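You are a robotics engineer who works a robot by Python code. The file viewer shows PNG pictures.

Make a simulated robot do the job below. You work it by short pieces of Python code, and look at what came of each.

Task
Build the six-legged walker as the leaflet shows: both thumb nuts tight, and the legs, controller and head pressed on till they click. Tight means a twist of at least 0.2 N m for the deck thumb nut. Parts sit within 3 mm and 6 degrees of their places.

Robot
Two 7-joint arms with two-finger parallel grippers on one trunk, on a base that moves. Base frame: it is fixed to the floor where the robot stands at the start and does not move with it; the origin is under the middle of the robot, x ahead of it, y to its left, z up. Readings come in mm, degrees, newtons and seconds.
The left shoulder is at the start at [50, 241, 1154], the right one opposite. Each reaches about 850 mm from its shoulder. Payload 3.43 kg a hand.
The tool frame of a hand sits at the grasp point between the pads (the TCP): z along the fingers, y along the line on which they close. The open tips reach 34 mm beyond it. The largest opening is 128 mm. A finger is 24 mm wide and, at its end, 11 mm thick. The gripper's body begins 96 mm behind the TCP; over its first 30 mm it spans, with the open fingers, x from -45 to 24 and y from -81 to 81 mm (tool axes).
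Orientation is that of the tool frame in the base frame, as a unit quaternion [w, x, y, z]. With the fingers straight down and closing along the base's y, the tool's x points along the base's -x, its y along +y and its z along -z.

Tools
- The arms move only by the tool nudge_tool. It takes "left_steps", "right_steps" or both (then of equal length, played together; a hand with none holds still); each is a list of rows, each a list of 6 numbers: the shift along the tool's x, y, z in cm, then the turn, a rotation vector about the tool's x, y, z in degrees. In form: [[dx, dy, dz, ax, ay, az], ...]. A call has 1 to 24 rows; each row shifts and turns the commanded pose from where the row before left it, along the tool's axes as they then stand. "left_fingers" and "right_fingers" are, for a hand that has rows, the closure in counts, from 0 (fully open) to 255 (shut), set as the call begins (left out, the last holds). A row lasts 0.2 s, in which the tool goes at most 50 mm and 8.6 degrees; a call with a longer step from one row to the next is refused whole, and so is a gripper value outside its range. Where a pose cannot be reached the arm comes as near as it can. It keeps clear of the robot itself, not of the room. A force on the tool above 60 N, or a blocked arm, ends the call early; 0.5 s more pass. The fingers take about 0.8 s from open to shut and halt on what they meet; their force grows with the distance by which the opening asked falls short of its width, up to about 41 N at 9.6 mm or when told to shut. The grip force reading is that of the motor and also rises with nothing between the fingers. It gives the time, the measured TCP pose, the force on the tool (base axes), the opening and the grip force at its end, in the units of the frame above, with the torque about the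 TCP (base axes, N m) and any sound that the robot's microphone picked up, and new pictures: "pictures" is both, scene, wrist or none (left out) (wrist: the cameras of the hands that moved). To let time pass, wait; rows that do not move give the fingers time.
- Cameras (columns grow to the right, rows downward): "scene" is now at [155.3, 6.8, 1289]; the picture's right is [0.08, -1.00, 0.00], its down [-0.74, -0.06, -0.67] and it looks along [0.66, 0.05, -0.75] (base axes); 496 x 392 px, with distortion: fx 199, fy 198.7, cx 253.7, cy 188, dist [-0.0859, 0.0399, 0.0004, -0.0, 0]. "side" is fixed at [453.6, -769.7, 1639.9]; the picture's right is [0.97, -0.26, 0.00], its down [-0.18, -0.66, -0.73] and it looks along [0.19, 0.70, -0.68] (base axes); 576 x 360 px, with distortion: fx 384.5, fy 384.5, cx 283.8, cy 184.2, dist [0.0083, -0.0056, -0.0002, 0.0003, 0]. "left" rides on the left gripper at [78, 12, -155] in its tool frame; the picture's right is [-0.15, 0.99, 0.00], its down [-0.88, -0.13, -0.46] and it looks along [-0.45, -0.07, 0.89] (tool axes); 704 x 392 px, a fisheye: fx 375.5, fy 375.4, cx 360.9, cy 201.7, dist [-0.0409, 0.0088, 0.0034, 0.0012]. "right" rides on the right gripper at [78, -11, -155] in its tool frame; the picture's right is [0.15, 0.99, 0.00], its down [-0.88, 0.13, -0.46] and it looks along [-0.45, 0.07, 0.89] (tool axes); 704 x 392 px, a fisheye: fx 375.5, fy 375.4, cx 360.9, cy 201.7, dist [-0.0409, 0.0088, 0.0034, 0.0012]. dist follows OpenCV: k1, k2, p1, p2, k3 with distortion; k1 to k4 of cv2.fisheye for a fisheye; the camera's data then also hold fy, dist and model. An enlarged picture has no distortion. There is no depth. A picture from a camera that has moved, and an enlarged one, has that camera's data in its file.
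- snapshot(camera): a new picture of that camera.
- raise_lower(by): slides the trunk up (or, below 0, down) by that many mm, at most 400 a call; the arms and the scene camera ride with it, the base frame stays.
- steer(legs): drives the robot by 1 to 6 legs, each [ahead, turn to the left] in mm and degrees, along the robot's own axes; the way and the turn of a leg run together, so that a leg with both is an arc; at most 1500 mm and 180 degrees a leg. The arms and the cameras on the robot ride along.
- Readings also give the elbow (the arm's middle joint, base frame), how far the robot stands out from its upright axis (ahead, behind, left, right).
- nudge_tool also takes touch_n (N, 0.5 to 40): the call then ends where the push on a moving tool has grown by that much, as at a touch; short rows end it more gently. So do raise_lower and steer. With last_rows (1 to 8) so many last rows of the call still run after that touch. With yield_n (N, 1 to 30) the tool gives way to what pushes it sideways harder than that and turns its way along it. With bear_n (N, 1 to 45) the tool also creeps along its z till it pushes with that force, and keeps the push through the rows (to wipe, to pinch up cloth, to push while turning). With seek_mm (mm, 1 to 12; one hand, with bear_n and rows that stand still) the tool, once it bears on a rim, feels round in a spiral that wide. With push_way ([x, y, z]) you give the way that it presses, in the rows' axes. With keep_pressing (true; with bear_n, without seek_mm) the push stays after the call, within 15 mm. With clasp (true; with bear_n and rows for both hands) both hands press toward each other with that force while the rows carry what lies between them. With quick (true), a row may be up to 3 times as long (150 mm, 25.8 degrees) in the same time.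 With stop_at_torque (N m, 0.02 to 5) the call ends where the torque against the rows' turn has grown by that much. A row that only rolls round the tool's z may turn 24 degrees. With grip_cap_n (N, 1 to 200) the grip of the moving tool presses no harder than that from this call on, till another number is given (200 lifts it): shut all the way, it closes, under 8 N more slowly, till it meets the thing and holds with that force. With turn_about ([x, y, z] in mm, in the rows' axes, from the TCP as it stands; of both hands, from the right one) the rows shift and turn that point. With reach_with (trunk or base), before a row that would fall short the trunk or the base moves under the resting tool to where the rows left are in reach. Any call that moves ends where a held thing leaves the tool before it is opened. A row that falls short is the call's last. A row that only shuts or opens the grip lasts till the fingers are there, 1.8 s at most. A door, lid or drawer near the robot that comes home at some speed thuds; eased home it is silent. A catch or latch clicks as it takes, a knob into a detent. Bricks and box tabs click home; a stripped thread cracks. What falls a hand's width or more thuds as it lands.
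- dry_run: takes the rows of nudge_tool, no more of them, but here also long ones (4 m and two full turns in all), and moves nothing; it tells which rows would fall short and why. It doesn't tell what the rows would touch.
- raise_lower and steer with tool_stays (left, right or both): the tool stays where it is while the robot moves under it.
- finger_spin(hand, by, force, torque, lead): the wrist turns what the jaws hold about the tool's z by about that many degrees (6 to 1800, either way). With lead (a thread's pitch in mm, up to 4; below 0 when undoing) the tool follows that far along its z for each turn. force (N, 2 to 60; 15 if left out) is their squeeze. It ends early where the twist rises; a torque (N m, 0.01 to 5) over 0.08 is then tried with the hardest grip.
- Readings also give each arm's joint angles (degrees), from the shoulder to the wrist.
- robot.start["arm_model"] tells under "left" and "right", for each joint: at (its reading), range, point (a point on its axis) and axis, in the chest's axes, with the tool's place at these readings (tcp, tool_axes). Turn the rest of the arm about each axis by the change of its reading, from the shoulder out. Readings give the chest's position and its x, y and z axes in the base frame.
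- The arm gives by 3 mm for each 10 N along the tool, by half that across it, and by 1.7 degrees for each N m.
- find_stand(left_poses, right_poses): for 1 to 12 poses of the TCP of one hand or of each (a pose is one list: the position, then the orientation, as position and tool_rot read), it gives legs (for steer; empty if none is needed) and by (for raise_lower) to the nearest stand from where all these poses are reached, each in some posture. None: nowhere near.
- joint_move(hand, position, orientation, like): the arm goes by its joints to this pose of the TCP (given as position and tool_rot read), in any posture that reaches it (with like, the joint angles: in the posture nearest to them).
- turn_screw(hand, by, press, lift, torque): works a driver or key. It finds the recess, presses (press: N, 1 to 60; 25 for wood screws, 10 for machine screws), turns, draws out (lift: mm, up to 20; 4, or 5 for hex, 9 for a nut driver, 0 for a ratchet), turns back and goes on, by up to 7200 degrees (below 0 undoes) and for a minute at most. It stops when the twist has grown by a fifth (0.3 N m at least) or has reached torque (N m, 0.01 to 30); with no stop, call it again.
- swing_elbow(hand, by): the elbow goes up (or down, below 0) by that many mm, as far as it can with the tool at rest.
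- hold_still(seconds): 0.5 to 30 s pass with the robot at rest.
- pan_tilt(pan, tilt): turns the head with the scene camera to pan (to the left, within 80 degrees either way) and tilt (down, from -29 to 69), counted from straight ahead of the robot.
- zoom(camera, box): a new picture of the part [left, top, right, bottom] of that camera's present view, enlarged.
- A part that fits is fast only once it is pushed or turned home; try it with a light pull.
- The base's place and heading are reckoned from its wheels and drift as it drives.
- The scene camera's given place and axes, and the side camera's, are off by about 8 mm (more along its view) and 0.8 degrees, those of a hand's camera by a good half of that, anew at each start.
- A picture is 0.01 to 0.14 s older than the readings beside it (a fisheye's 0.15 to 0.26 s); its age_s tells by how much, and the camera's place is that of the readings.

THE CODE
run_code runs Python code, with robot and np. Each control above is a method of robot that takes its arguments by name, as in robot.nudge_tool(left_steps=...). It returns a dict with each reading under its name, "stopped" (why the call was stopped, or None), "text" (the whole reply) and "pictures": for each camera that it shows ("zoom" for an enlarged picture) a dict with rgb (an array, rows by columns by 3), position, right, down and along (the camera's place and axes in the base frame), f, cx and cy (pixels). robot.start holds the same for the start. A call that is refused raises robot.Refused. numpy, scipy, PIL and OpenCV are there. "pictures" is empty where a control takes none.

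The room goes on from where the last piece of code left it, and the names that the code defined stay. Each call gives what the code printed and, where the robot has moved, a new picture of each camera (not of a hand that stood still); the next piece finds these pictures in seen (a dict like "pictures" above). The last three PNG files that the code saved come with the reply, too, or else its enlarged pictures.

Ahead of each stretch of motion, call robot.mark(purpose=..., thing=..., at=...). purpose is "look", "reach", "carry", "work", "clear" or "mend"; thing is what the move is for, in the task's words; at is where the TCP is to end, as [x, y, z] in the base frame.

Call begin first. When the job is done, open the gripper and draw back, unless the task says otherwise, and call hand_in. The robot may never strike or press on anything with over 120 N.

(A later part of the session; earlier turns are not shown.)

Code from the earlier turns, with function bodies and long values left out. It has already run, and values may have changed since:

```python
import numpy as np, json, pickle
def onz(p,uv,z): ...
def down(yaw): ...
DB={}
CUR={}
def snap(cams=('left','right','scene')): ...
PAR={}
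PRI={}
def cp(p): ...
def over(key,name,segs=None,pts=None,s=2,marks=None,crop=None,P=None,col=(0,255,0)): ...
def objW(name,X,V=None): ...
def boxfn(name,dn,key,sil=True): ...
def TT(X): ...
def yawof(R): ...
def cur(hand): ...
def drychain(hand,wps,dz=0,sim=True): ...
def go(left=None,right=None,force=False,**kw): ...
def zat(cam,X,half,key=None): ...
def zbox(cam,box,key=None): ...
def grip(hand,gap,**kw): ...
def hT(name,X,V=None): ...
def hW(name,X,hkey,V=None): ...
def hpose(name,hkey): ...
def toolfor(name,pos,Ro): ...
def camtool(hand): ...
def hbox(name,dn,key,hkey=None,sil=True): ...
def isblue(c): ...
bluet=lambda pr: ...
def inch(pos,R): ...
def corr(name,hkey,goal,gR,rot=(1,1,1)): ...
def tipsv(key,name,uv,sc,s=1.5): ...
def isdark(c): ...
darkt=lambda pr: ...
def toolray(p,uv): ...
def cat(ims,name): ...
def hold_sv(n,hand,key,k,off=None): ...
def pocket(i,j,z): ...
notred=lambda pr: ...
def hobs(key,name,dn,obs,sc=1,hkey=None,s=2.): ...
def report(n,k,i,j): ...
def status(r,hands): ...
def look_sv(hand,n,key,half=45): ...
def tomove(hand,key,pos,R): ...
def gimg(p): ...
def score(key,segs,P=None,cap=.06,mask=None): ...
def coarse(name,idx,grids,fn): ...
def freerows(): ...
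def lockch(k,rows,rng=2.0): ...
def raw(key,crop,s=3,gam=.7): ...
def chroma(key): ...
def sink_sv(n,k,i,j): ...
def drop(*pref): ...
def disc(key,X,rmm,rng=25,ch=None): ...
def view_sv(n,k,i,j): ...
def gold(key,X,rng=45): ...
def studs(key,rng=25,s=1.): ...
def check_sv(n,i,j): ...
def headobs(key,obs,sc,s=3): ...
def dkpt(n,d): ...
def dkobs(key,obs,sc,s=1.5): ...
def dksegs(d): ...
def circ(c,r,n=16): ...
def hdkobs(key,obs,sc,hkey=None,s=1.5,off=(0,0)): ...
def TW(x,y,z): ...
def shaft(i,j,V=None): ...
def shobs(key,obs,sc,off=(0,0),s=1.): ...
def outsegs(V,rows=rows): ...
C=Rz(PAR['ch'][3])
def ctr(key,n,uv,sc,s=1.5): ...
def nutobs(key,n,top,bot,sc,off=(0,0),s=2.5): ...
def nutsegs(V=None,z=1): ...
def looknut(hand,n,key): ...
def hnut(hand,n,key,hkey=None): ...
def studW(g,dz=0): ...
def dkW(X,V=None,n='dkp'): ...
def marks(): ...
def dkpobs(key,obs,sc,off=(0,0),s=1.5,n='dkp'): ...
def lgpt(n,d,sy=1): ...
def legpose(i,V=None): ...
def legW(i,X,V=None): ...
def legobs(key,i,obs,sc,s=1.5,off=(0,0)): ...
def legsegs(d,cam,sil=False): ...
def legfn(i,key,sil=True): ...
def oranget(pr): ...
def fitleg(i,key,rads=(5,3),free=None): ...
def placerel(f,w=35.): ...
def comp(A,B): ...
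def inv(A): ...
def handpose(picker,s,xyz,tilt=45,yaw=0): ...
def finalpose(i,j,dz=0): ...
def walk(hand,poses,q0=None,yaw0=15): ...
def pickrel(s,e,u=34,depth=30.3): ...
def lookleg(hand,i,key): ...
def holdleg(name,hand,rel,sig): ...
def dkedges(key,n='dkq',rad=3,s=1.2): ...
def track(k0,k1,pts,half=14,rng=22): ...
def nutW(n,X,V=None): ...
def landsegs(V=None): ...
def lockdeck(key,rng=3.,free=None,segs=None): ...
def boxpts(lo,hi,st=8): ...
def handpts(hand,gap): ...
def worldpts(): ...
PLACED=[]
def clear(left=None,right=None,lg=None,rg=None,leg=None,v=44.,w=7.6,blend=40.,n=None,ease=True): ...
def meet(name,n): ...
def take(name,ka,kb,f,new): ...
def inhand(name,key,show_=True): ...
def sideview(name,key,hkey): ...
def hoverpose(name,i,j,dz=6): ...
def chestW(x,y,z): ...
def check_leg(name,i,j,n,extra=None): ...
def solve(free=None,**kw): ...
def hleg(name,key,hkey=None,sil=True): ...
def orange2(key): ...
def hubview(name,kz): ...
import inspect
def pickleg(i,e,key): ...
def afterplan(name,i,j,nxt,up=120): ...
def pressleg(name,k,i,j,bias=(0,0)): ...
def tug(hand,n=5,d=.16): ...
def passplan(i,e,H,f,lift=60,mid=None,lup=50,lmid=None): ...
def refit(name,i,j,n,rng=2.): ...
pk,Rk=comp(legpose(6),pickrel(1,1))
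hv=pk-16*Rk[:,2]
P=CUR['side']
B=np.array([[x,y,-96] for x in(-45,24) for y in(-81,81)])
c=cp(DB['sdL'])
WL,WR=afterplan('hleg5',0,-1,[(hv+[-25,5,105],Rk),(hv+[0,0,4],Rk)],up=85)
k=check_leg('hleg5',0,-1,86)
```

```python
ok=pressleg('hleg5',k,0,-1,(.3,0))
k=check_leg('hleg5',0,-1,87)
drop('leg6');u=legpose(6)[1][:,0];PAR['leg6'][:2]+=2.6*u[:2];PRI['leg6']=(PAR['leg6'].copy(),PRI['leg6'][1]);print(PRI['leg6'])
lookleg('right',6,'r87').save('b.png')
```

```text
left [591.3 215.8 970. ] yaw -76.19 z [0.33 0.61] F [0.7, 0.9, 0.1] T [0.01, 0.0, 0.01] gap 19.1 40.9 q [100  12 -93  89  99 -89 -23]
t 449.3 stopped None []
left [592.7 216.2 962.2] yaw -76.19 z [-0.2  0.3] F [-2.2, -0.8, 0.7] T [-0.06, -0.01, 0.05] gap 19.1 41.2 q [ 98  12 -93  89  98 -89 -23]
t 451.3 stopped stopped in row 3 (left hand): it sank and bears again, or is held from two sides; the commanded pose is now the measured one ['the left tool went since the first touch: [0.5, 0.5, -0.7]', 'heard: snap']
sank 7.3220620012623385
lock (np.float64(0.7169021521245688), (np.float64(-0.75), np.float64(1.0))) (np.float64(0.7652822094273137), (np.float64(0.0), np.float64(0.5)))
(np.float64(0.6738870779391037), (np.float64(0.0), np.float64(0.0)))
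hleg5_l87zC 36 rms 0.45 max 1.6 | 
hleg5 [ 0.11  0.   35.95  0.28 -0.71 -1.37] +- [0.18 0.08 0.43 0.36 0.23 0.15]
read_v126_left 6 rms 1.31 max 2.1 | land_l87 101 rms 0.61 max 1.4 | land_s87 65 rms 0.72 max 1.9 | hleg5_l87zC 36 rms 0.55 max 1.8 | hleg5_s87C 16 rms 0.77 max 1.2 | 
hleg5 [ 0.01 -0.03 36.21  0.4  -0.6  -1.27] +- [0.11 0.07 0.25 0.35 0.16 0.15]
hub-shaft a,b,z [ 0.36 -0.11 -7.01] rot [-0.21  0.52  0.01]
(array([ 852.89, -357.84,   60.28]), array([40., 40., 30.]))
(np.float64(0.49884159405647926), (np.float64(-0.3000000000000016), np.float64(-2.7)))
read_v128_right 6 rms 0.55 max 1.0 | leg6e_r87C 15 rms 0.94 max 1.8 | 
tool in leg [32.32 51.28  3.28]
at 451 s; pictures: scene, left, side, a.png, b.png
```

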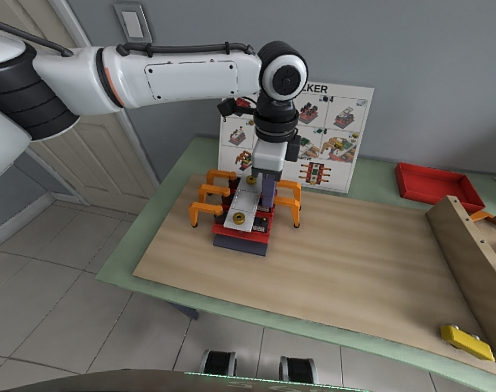

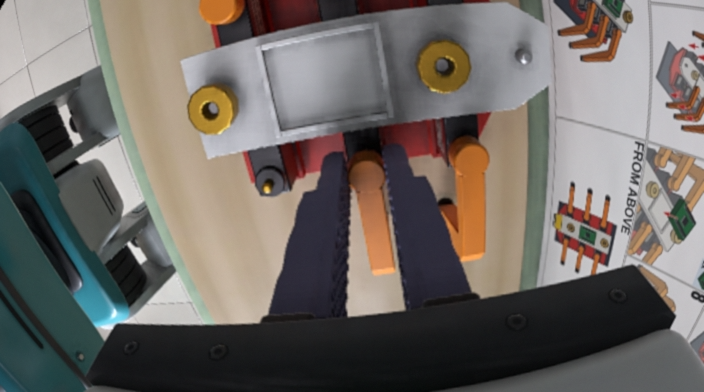

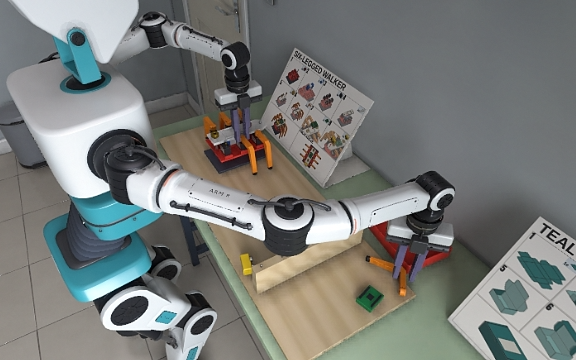

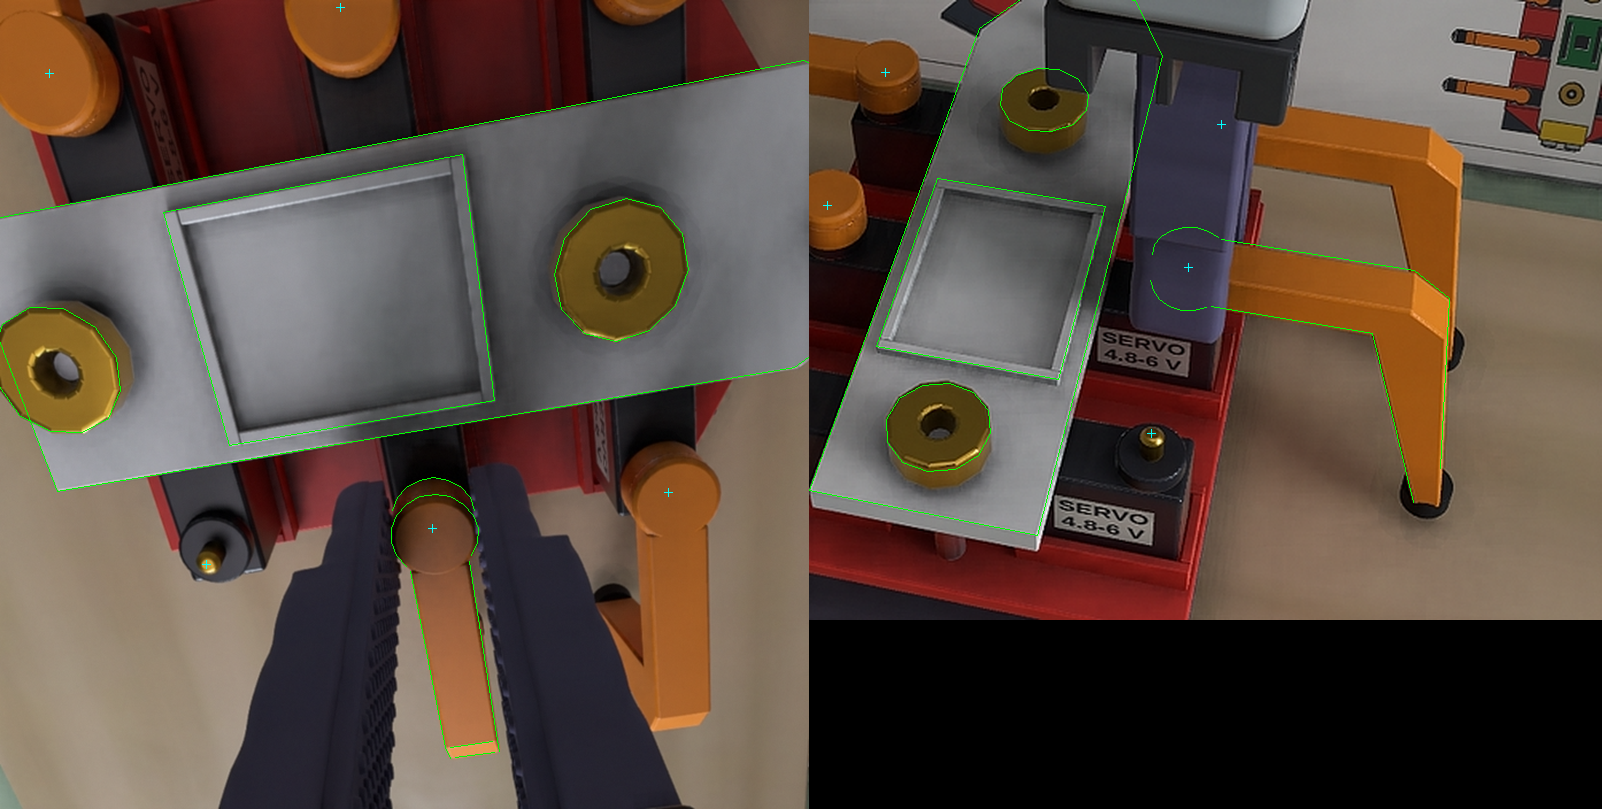

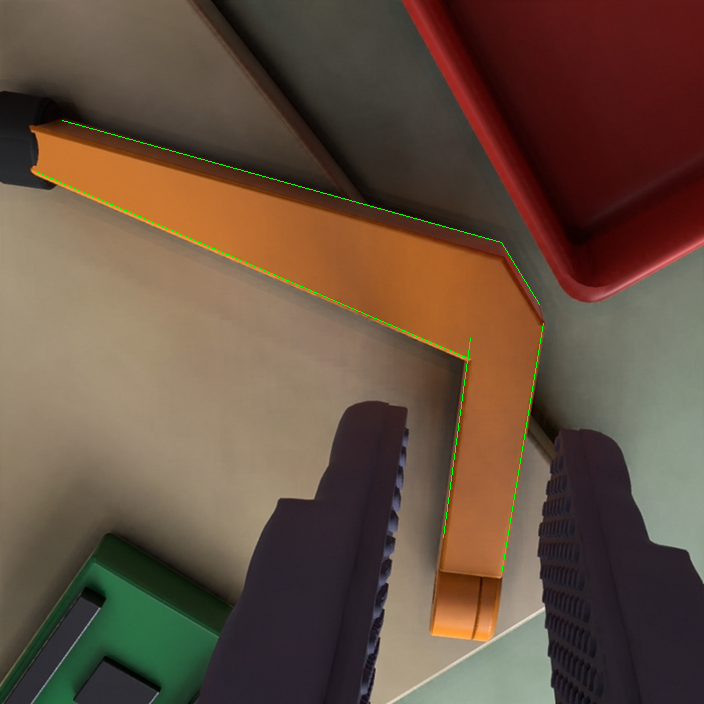

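```python
r=tug('left');assert r['stopped']
robot.mark(purpose='clear',thing='leg',at=(cur('left')[0]+[0,0,45]).tolist())
grip('left',29,pictures='none');PLACED.append((0,-1))
lookleg('right',6,'r88').save('b.png')
pickleg(6,1,'r88')
for f in(-1,1):
    H6=handpose('right',1,[410,-10,1060],45,-25)
    WR,WL=passplan(6,1,H6,f,115);WR[0]=(WR[0][0]+[-15,0,0],WR[0][1]);print(f,WR[-1][0],WL[-1][0])
    clear(WL,WR,leg='pleg6',v=32,blend=30,lg=36);go(WL,WR,v=32,blend=30,dry=True)
    fin=comp(finalpose(-1,-1),placerel(f,36))
    drychain('left',WL+[comp(H6,placerel(f,36)),(fin[0]+[0,0,100],fin[1]),fin])
```

```text
left [592.7 216.2 962.2] yaw -76.03 z [-0.02  0.16] F [-0.2, 0.6, 1.1] T [-0.01, 0.01, 0.04] gap 19.1 41.1 q [ 98  12 -93  89  98 -89 -23]
t 452.8 stopped stopped in row 5 (left hand): the force on the tool changed by as much as was asked; the commanded pose now lies on the row's line, as far along as the tool got []
rose 0.0
left [592.8 216.2 962.2] yaw -76.03 z [-0.02  0.16] F [-0.3, 0.1, 0.4] T [-0.01, 0.01, -0.01] gap 28.7 0.0 q [ 98  12 -93  89  98 -89 -23]
t 453.5 stopped None []
(np.float64(0.547729657405546), (np.float64(0.29999999999999805), np.float64(-2.7)))
read_v129_right 6 rms 1.99 max 4.4 | leg6e_r88C 12 rms 0.40 max 0.7 | 
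tool in leg [34.93 51.13  3.33]
right [ 873.7 -333.2  868.9] yaw -119.74 z [-1.41 -2.14] F [-0.1, 0.1, 0.0] T [0.0, 0.02, 0.02] gap 25.7 0.0 q [ 80  62 -84  46 -93  87 -53]
t 454.6 stopped None []
right [ 873.8 -333.   868.9] yaw -119.33 z [-1.34 -2.24] F [0.9, 0.1, 0.1] T [-0.01, -0.02, 0.0] gap 11.5 40.7 q [ 80  62 -84  46 -93  86 -54]
t 455.4 stopped None []
-1 [ 530.42  179.11 1085.74] [ 565.97  252.77 1117.28]
hands [451, 449, 447, 445, 417, 383, 352, 324, 300, 280, 264, 247, 229, 215, 205, 186, 158, 133, 109, 89, 68, 51, 33, 25]
L-world [2, 14, 33, 41, 45, 49, 53, 57, 62, 66, 70, 75, 80, 84, 89, 94, 99, 104, 109, 115, 120, 126, 130, 132]
R-world [47, 46, 45, 45, 34, 30, 34, 41, 46, 46, 51, 67, 92, 121, 152, 154, 134, 120, 112, 106, 102, 100, 91, 88]
board [12, 44, 75, 106, 117, 121, 124, 128, 132, 135, 138, 140, 143, 145, 147, 148, 150, 152, 154, 156, 158, 160, 162, 163]
24 rows every row is in reach
left sim [  85.9    31.99  -59.97   85.8   123.19  -92.62 -142.66] 0.0008495194182082952
right sim [ 99.03  47.27 -77.55 132.86 -90.98  58.26 -63.49] 0.0011863059585716926
every row is in reach
    [105  11 -93  87 105 -91 -25] 0
    [  86   32  -61   86  124  -92 -143] 0
    [  81   30  -60   91  119  -88 -140] 0
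    [113  15 -91  97 113 -92 -16] 0
    [ 105   15 -100  102  103  -82  -13] 0
1 [ 530.42  179.11 1085.74] [ 565.97  252.77 1117.28]
hands [451, 449, 447, 447, 427, 402, 376, 346, 315, 286, 263, 245, 226, 209, 198, 192, 162, 133, 108, 88, 67, 50, 33, 25]
L-world [1, 11, 26, 38, 43, 47, 51, 56, 60, 64, 69, 74, 78, 83, 88, 93, 98, 104, 109, 115, 120, 126, 130, 132]
R-world [47, 46, 45, 45, 34, 30, 34, 41, 46, 46, 51, 67, 92, 121, 152, 154, 134, 120, 112, 106, 102, 100, 91, 88]
board [12, 44, 75, 106, 117, 121, 124, 128, 132, 135, 138, 140, 143, 145, 147, 148, 150, 152, 154, 156, 158, 160, 162, 163]
24 rows every row is in reach
left sim [ 95.29  35.28 -74.58  85.83 132.43 -85.7   32.01] 0.001551191733505676
right sim [ 99.03  47.27 -77.55 132.86 -90.98  58.26 -63.49] 0.0011863059585716926
every row is in reach
    [105  11 -93  87 105 -91 -25] 0
    [ 97  36 -77  86 134 -85  31] 0
    [ 91  34 -74  91 128 -81  35] 0
    [ 122   14 -101   97  121  -84  160] 0
    [ 118   11 -113  102  115  -69  162] 0
at 455 s; pictures: scene, right, left, side, b.png
```

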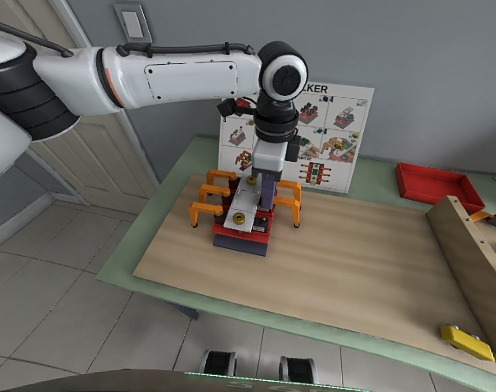

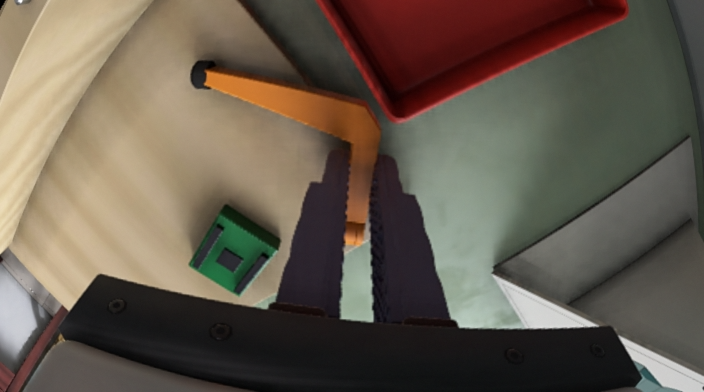

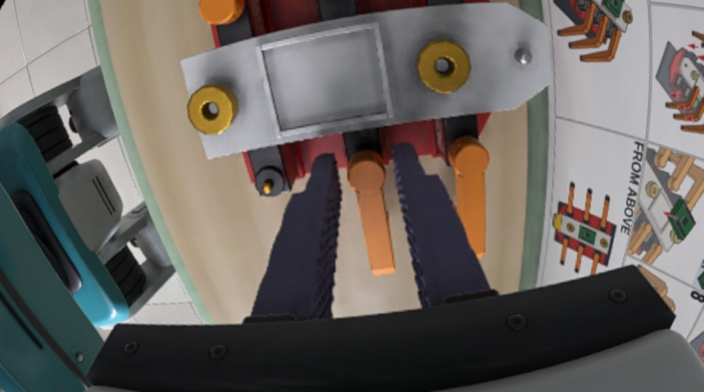

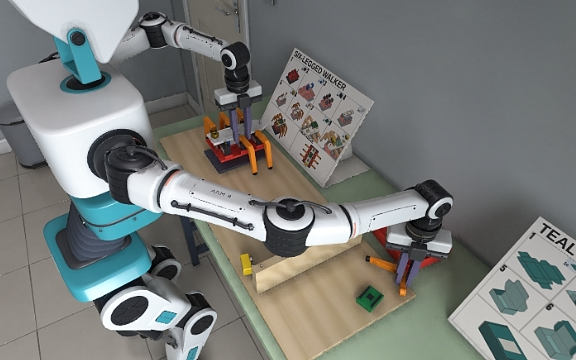

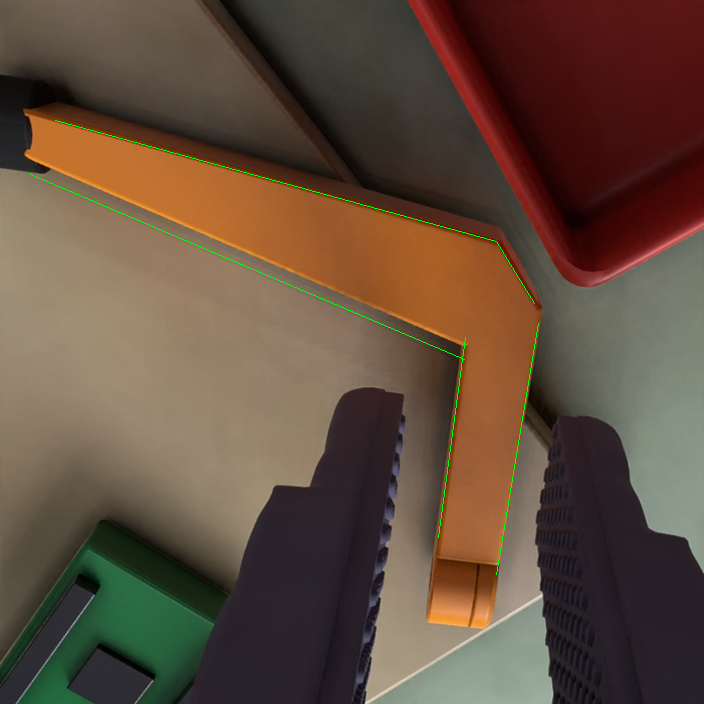

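```python
holdleg('pleg6','right',pickrel(1,1,u=31.6),(1.5,.3,1.5,.6,1.5,.5));print(PAR['pleg6'])
H6=handpose('right',1,[410,-10,1060],45,-15)
WR,WL=passplan(6,1,H6,-1,118);WR[0]=(WR[0][0]+[-15,0,0],WR[0][1]);WR[-1]=comp(H6,pickrel(1,1,u=31.6))
clear(WL,WR,leg='pleg6',v=32,blend=30,lg=36);go(WL,WR,v=32,blend=30,dry=True)
robot.mark(purpose='carry',thing='leg',at=WR[-1][0].tolist())
r=go(WL,WR,v=32,blend=30,lg=36)
ka,kb=meet('pleg6',89)
```

```text
[-31.6  -6.1  30.3   0.    0.    0. ]
hands [451, 449, 448, 447, 424, 389, 359, 332, 309, 290, 275, 257, 240, 227, 217, 189, 162, 136, 113, 93, 69, 52, 33, 24]
L-world [2, 13, 31, 41, 44, 48, 53, 57, 61, 66, 70, 75, 79, 84, 89, 94, 99, 104, 109, 115, 120, 126, 130, 132]
R-world [46, 45, 44, 44, 37, 33, 38, 44, 48, 47, 52, 67, 92, 122, 153, 159, 139, 126, 116, 107, 102, 106, 95, 91]
board [10, 41, 73, 104, 119, 123, 126, 130, 134, 138, 142, 144, 146, 148, 150, 151, 153, 154, 155, 157, 159, 160, 162, 163]
24 rows every row is in reach
left sim [  86.11   38.53  -61.1    96.04  121.66  -84.04 -132.09] 0.0008249389319270085
right sim [ 96.6   49.49 -76.62 127.81 -79.51  56.91 -83.87] 0.001171179878204345
left [ 556.7  252.  1116.1] yaw -171.29 z [  5.94 -39.84] F [0.8, 0.4, 0.3] T [0.01, -0.03, -0.01] gap 35.8 0.1 q [  85   38  -60   96  121  -85 -132]
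right [ 537.1  172.6 1089.2] yaw 8.90 z [-6.23 40.32] F [0.1, -0.7, -0.5] T [-0.02, -0.03, -0.04] gap 11.5 41.4 q [ 92  49 -72 128 -81  59 -84]
t 460.8 stopped None []
(np.float64(0.4158144497614071), (np.float64(0.3999999999999986), np.float64(0.3999999999999986)))
read_v130_right 6 rms 0.60 max 1.1 | read_v131_left 6 rms 0.52 max 1.0 | pleg6_r89aC 14 rms 1.05 max 2.0 | pleg6_l89bC 36 rms 0.46 max 1.2 | pleg6_s89mC 15 rms 0.40 max 0.9 | 
pleg6 [-31.1   -5.63  29.22   0.32   0.11  -0.18] +- [0.25 0.12 0.51 0.32 0.15 0.16]
taker in leg [ 0.16 -5.61 78.02] axis [ 0.01 -0.   -1.  ] x [-1.    0.   -0.01]
at 461 s; pictures: scene, right, left, side, a.png
```

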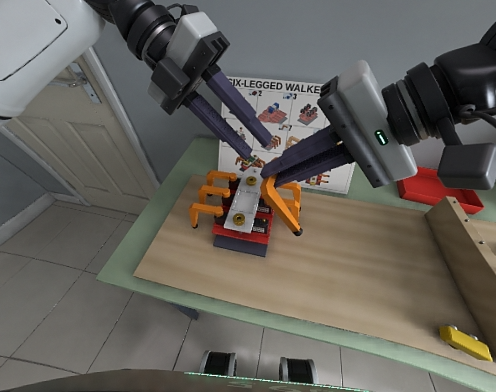

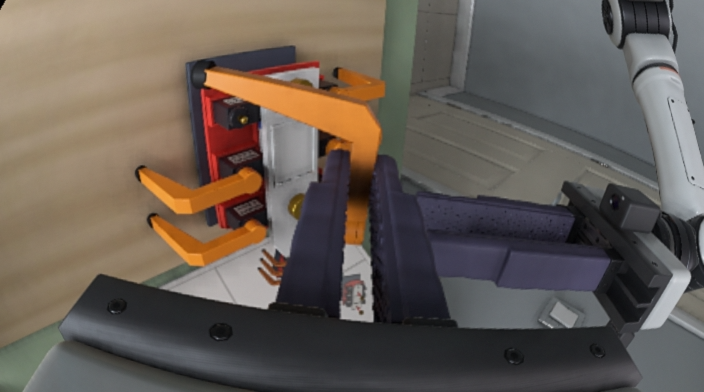

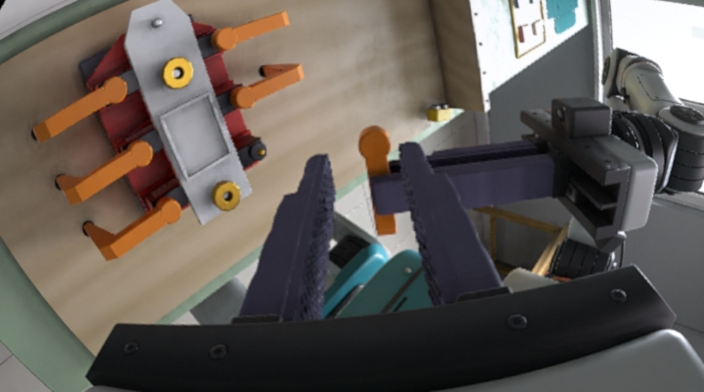

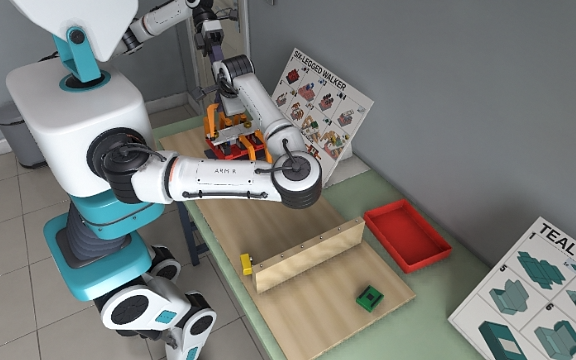

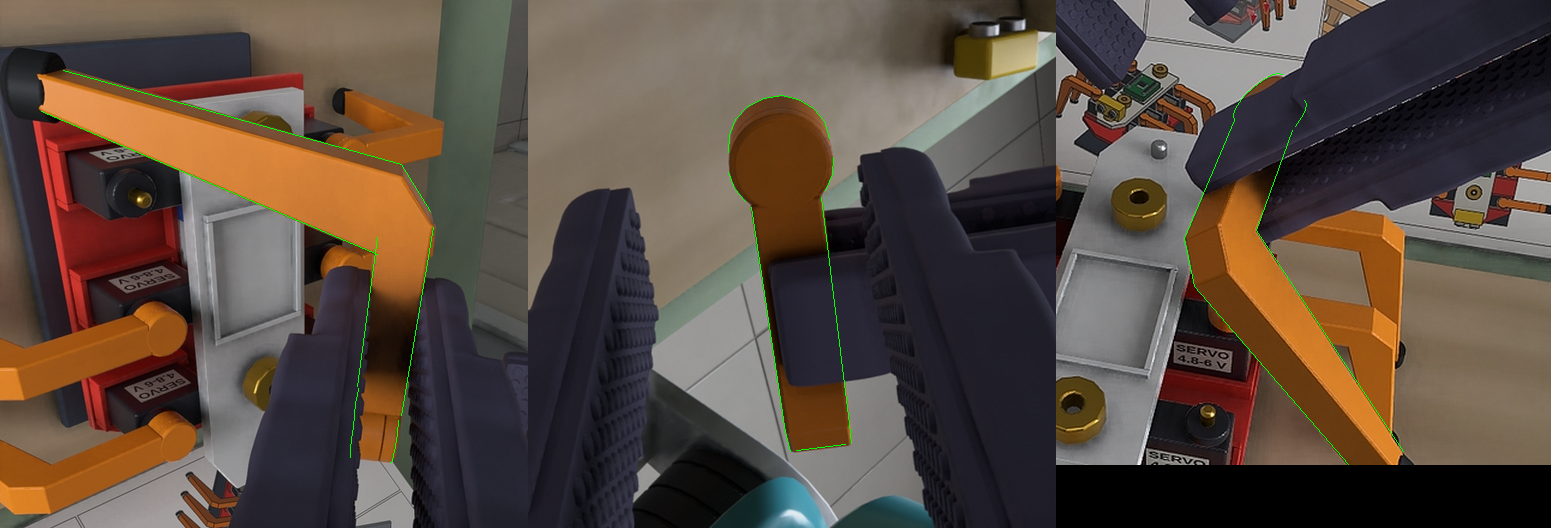

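```python
take('pleg6',ka,kb,-1,'hleg6')
cat([inhand('hleg6','l90z')],'a.png')
print(PAR['ctl'],[ (k,PAR[k]) for k in PAR if k.startswith(('ctl','head'))])
cpk=np.r_[PAR['ctl'][:2],872.3];Rc=down(PAR['ctl'][2]-180);chv=cpk+[0,0,17]
WL,WR=afterplan('hleg6',-1,-1,[(chv+[0,0,105],Rc),(chv,Rc)],up=100)
print(WL[-1][0],yawof(WL[-1][1]))
clear(WL,WR,leg='hleg6',v=32,blend=30,rg=57);go(WL,WR,v=32,blend=30,dry=True)
```

```text
left [ 560.6  218.5 1091.3] yaw -170.88 z [  6.74 -40.02] F [0.5, 0.2, -0.4] T [0.01, -0.02, 0.0] gap 35.8 0.1 q [  82   36  -62  100  116  -79 -129]
t 462.0 stopped None []
left [ 562.   220.  1090.9] yaw -170.88 z [  6.74 -40.02] F [0.2, -0.2, 0.3] T [0.02, 0.01, -0.03] gap 19.1 41.1 q [  82   36  -62  100  116  -80 -129]
t 462.8 stopped None []
holder F [-0.4, -0.7, 0.2]
right [ 537.   172.2 1089.2] yaw 8.69 z [-6.14 40.27] F [-0.3, 0.2, 0.5] T [0.02, 0.03, -0.01] gap 35.8 0.1 q [ 92  49 -72 128 -81  59 -84]
t 463.6 stopped None []
left [ 561.9  219.9 1091. ] yaw -170.98 z [  6.69 -39.95] F [-0.5, -0.1, -0.3] T [0.01, -0.03, -0.01] gap 19.1 40.5 q [  82   36  -62  100  116  -80 -129]
t None stopped None ['']
(np.float64(0.5550306943357519), (np.float64(-0.5), np.float64(0.0)))
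hleg6_l90zC 21 rms 0.23 max 0.7 | 
hleg6 [-0.66  0.03 36.64  0.01 -0.26 -0.07] +- [0.32 0.12 0.81 0.46 0.39 0.19]
[ 777.1  -357.94   30.28] [('head', array([ 517.75, -198.77,   -0.32])), ('ctl', array([ 777.1 , -357.94,   30.28])), ('ctld', array([53.48, 41.06, 11.16]))]
[538.72 201.82 973.88] -75.01495601431208
hands [13, 46, 63, 78, 99, 116, 132, 150, 170, 191, 213, 236, 258, 271, 290, 314, 344, 378, 402, 432, 460, 462, 460, 456]
L-world [90, 83, 83, 85, 85, 86, 87, 87, 87, 86, 82, 76, 71, 66, 61, 56, 51, 47, 43, 39, 39, 24, 11, 5]
R-world [135, 146, 145, 150, 160, 170, 182, 197, 192, 168, 144, 122, 102, 85, 72, 66, 62, 63, 71, 88, 106, 103, 99, 86]
board [164, 158, 157, 156, 155, 154, 152, 151, 149, 146, 144, 142, 139, 136, 133, 130, 127, 124, 118, 97, 71, 46, 28, 21]
24 rows every row is in reach
left sim [106.56  14.75 -98.89 101.86 104.79 -82.7  -13.82] 0.0006736231924233026
right sim [ 74.75  86.56 -80.1   80.44 -90.01  84.59 -12.8 ] 0.0010371280467427926
at 464 s; pictures: scene, right, left, side, a.png
```

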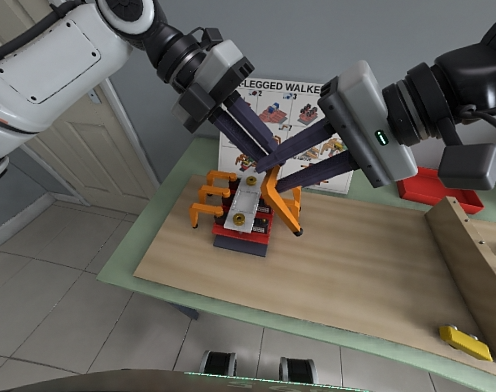

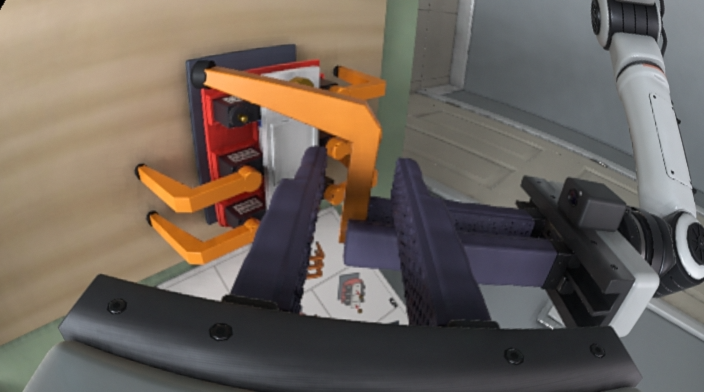

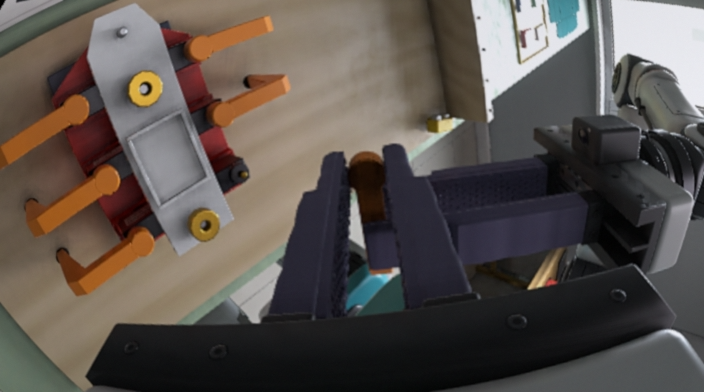

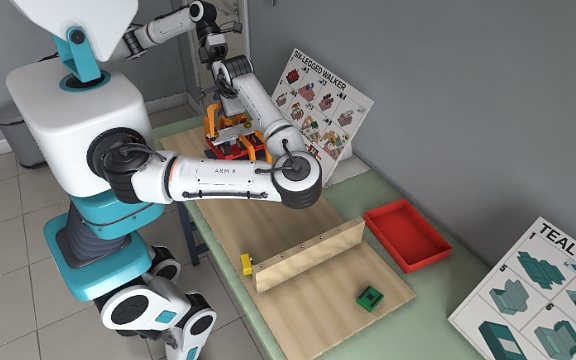

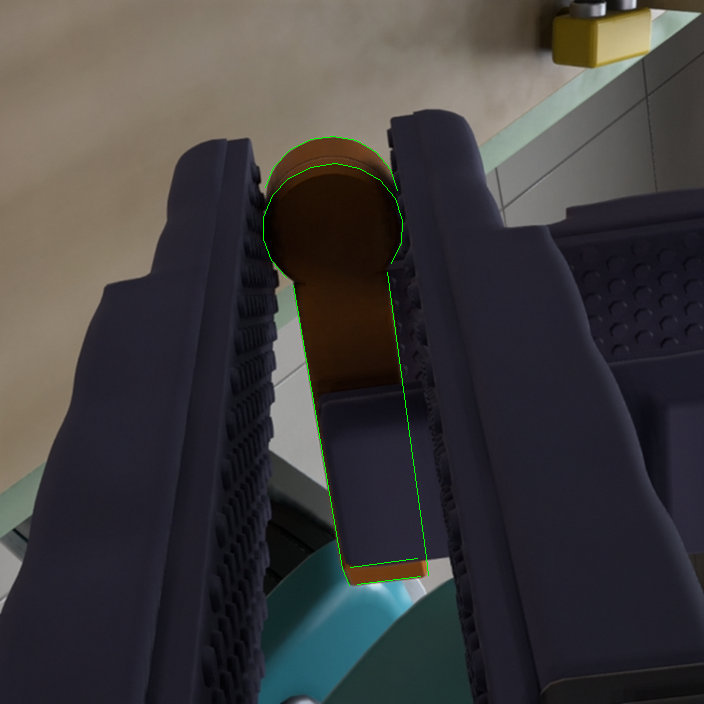

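```python
WL,WR=afterplan('hleg6',-1,-1,[(chv+[0,0,105],Rc),(chv,Rc)],up=85)
WL[-1]=(WL[-1][0]+C@np.array([.3,0,0]),WL[-1][1])
clear(WL,WR,leg='hleg6',v=32,blend=30,rg=57)
robot.mark(purpose='carry',thing='leg',at=(WL[-1][0]-[0,0,13]).tolist())
r=go(WL,WR,v=32,blend=30,rg=57)
k=check_leg('hleg6',-1,-1,91)
zat('right',objW('ctl',[0,0,8])[0],48,'r91');solve([DB['r91']['_v']]);over('r91','b.png',boxfn('ctl','ctld','r91',False)(PAR),s=1.3)
```

```text
hands [13, 46, 64, 79, 100, 118, 134, 152, 172, 193, 214, 237, 259, 272, 291, 315, 344, 378, 404, 432, 460, 462, 460, 456]
L-world [90, 83, 83, 83, 83, 84, 84, 83, 83, 82, 79, 74, 68, 63, 58, 53, 48, 44, 41, 39, 38, 24, 11, 5]
R-world [135, 146, 145, 150, 160, 170, 182, 197, 192, 168, 144, 122, 102, 85, 72, 66, 62, 63, 71, 88, 106, 103, 99, 86]
board [164, 158, 156, 154, 152, 150, 148, 146, 143, 140, 137, 134, 130, 127, 123, 119, 116, 112, 108, 94, 70, 46, 27, 21]
left [537.  199.3 974.1] yaw -75.21 z [-0.29  0.37] F [-0.6, 0.0, 0.5] T [0.0, -0.02, 0.01] gap 19.1 40.9 q [100  15 -91 102 100 -90 -12]
right [ 777.8 -358.1  888.8] yaw -149.62 z [-0.22 -0.06] F [0.1, 0.0, -0.1] T [0.03, 0.0, -0.02] gap 56.6 0.1 q [ 70  86 -74  80 -91  86 -13]
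t 468.9 stopped None []
lock (np.float64(0.6691584916375104), (np.float64(0.25), np.float64(0.0))) (np.float64(0.5343201774750946), (np.float64(0.0), np.float64(0.75)))
(np.float64(0.5808183570967743), (np.float64(0.25), np.float64(0.0)))
hleg6_l91zC 26 rms 0.42 max 1.3 | 
hleg6 [-0.41  0.06 36.63 -0.04 -0.82  0.13] +- [0.21 0.08 0.46 0.37 0.25 0.2 ]
read_v134_left 6 rms 0.63 max 1.2 | land_l91 86 rms 0.49 max 1.0 | land_s91 46 rms 0.72 max 1.8 | hleg6_l91zC 26 rms 0.48 max 1.3 | hleg6_s91C 17 rms 0.80 max 2.1 | 
hleg6 [-0.43  0.05 36.65  0.03 -0.68  0.21] +- [0.13 0.08 0.27 0.36 0.18 0.19]
hub-shaft a,b,z [-2.09 -1.88  4.58] rot [-0.21  0.22 -0.46]
at 469 s; pictures: scene, right, left, side, a.png, b.png
```

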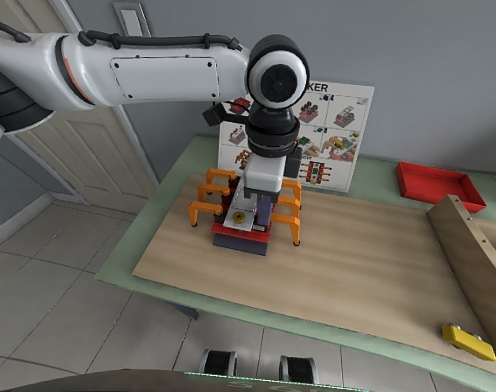

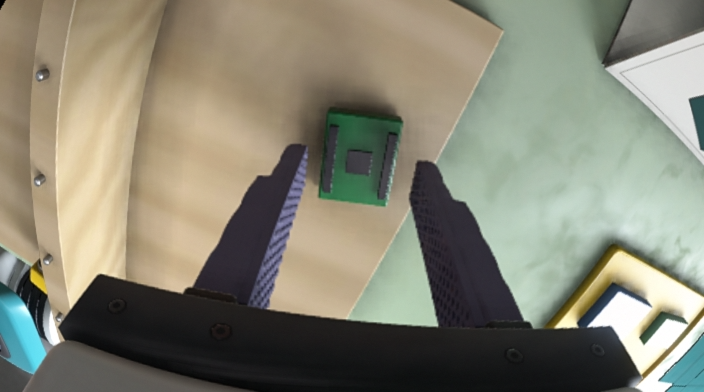

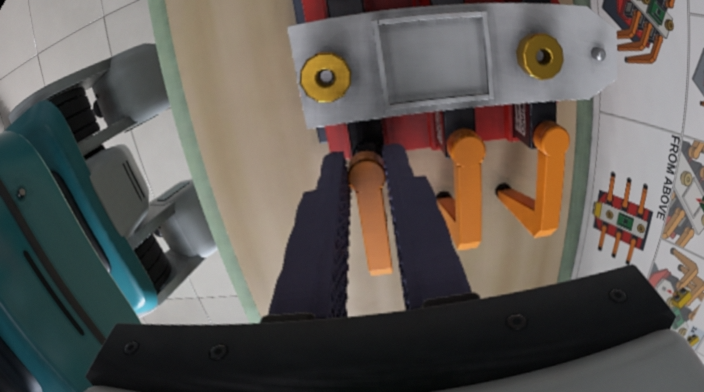

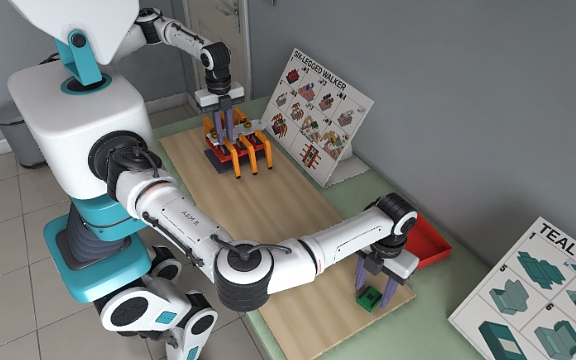

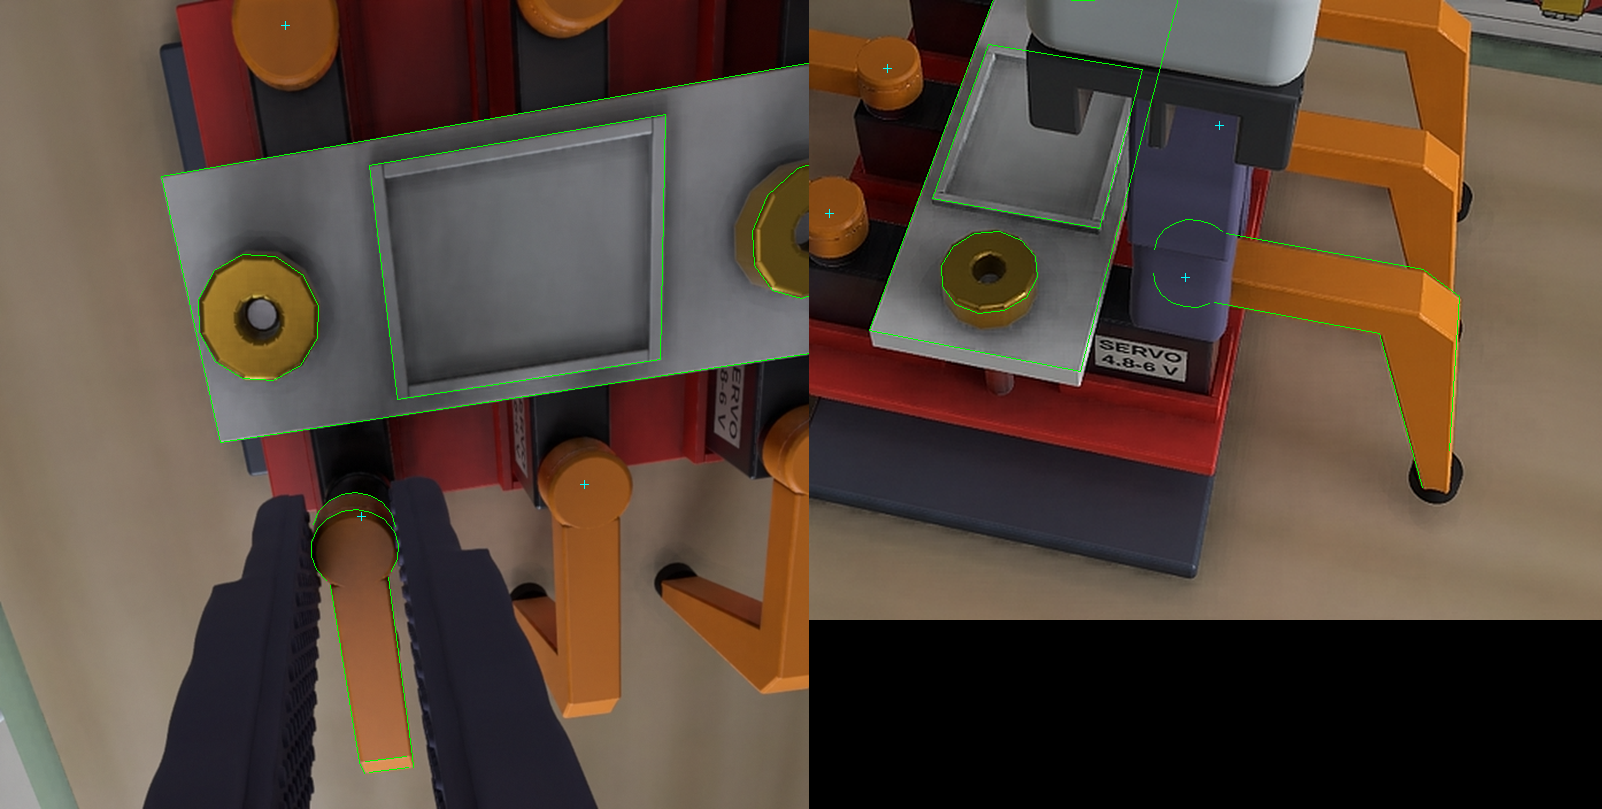

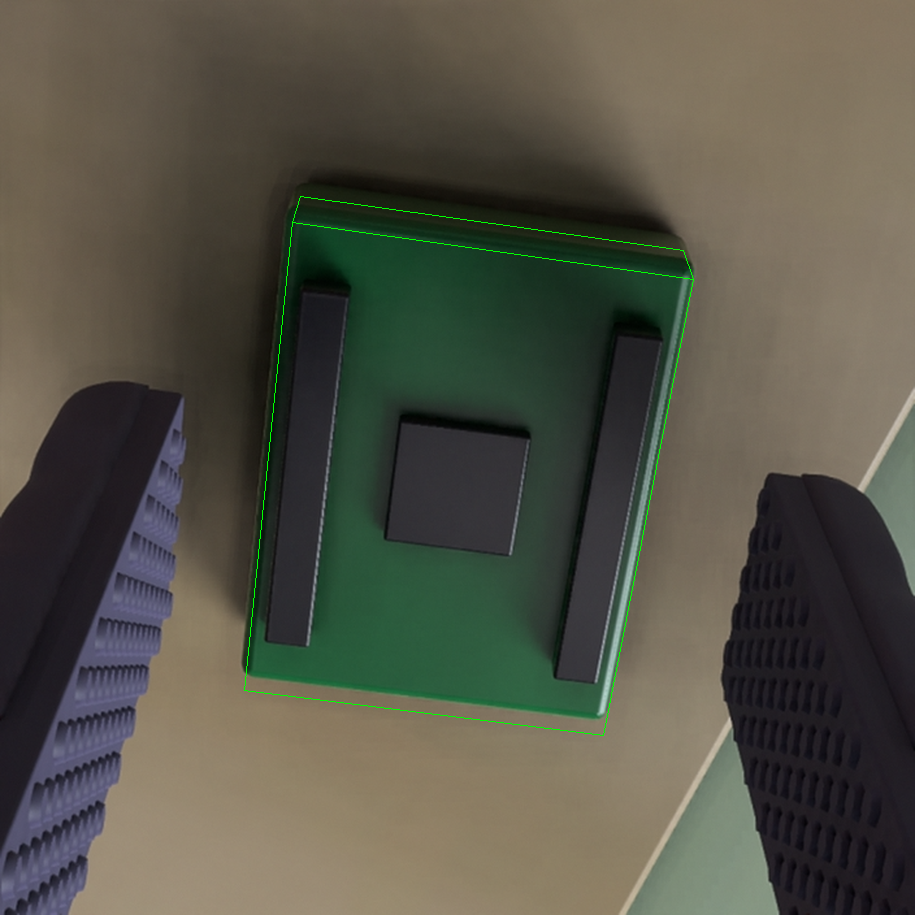

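```python
ok=pressleg('hleg6',k,-1,-1,(.4,0))
k=check_leg('hleg6',-1,-1,92)
```

```text
left [540.  202.1 970.7] yaw -74.73 z [-0.29  0.37] F [-0.2, 0.0, 0.0] T [0.02, 0.01, -0.01] gap 19.1 40.8 q [100  15 -91 101 100 -90 -13]
t 469.6 stopped None []
left [539.2 201.5 961.6] yaw -74.89 z [-0.39  0.44] F [-2.5, -0.4, 1.1] T [-0.04, 0.1, -0.04] gap 19.1 40.8 q [ 99  15 -92 102  99 -89 -12]
t 471.8 stopped stopped in row 3 (left hand): it sank and bears again, or is held from two sides; the commanded pose is now the measured one ['the left tool went since the first touch: [-0.5, -0.2, -0.8]', 'heard: snap']
sank 9.120272113937403
lock (np.float64(0.6627618759138454), (np.float64(-0.25), np.float64(0.0))) (np.float64(0.5007221169380822), (np.float64(0.0), np.float64(0.75)))
(np.float64(0.6713496845016367), (np.float64(0.0), np.float64(0.0)))
hleg6_l92zC 36 rms 0.49 max 1.4 | 
hleg6 [-0.32  0.04 36.48  0.08 -0.87  0.15] +- [0.18 0.08 0.43 0.36 0.23 0.19]
read_v137_left 6 rms 0.50 max 0.6 | land_l92 82 rms 0.56 max 1.2 | land_s92 39 rms 0.64 max 1.5 | hleg6_l92zC 36 rms 0.50 max 1.4 | hleg6_s92C 16 rms 0.62 max 1.3 | 
hleg6 [-0.28  0.04 36.36  0.12 -0.71  0.2 ] +- [0.12 0.07 0.27 0.35 0.16 0.17]
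hub-shaft a,b,z [-0.04  0.24 -7.3 ] rot [-0.23  0.42 -0.09]
at 472 s; pictures: scene, left, side, a.png
```

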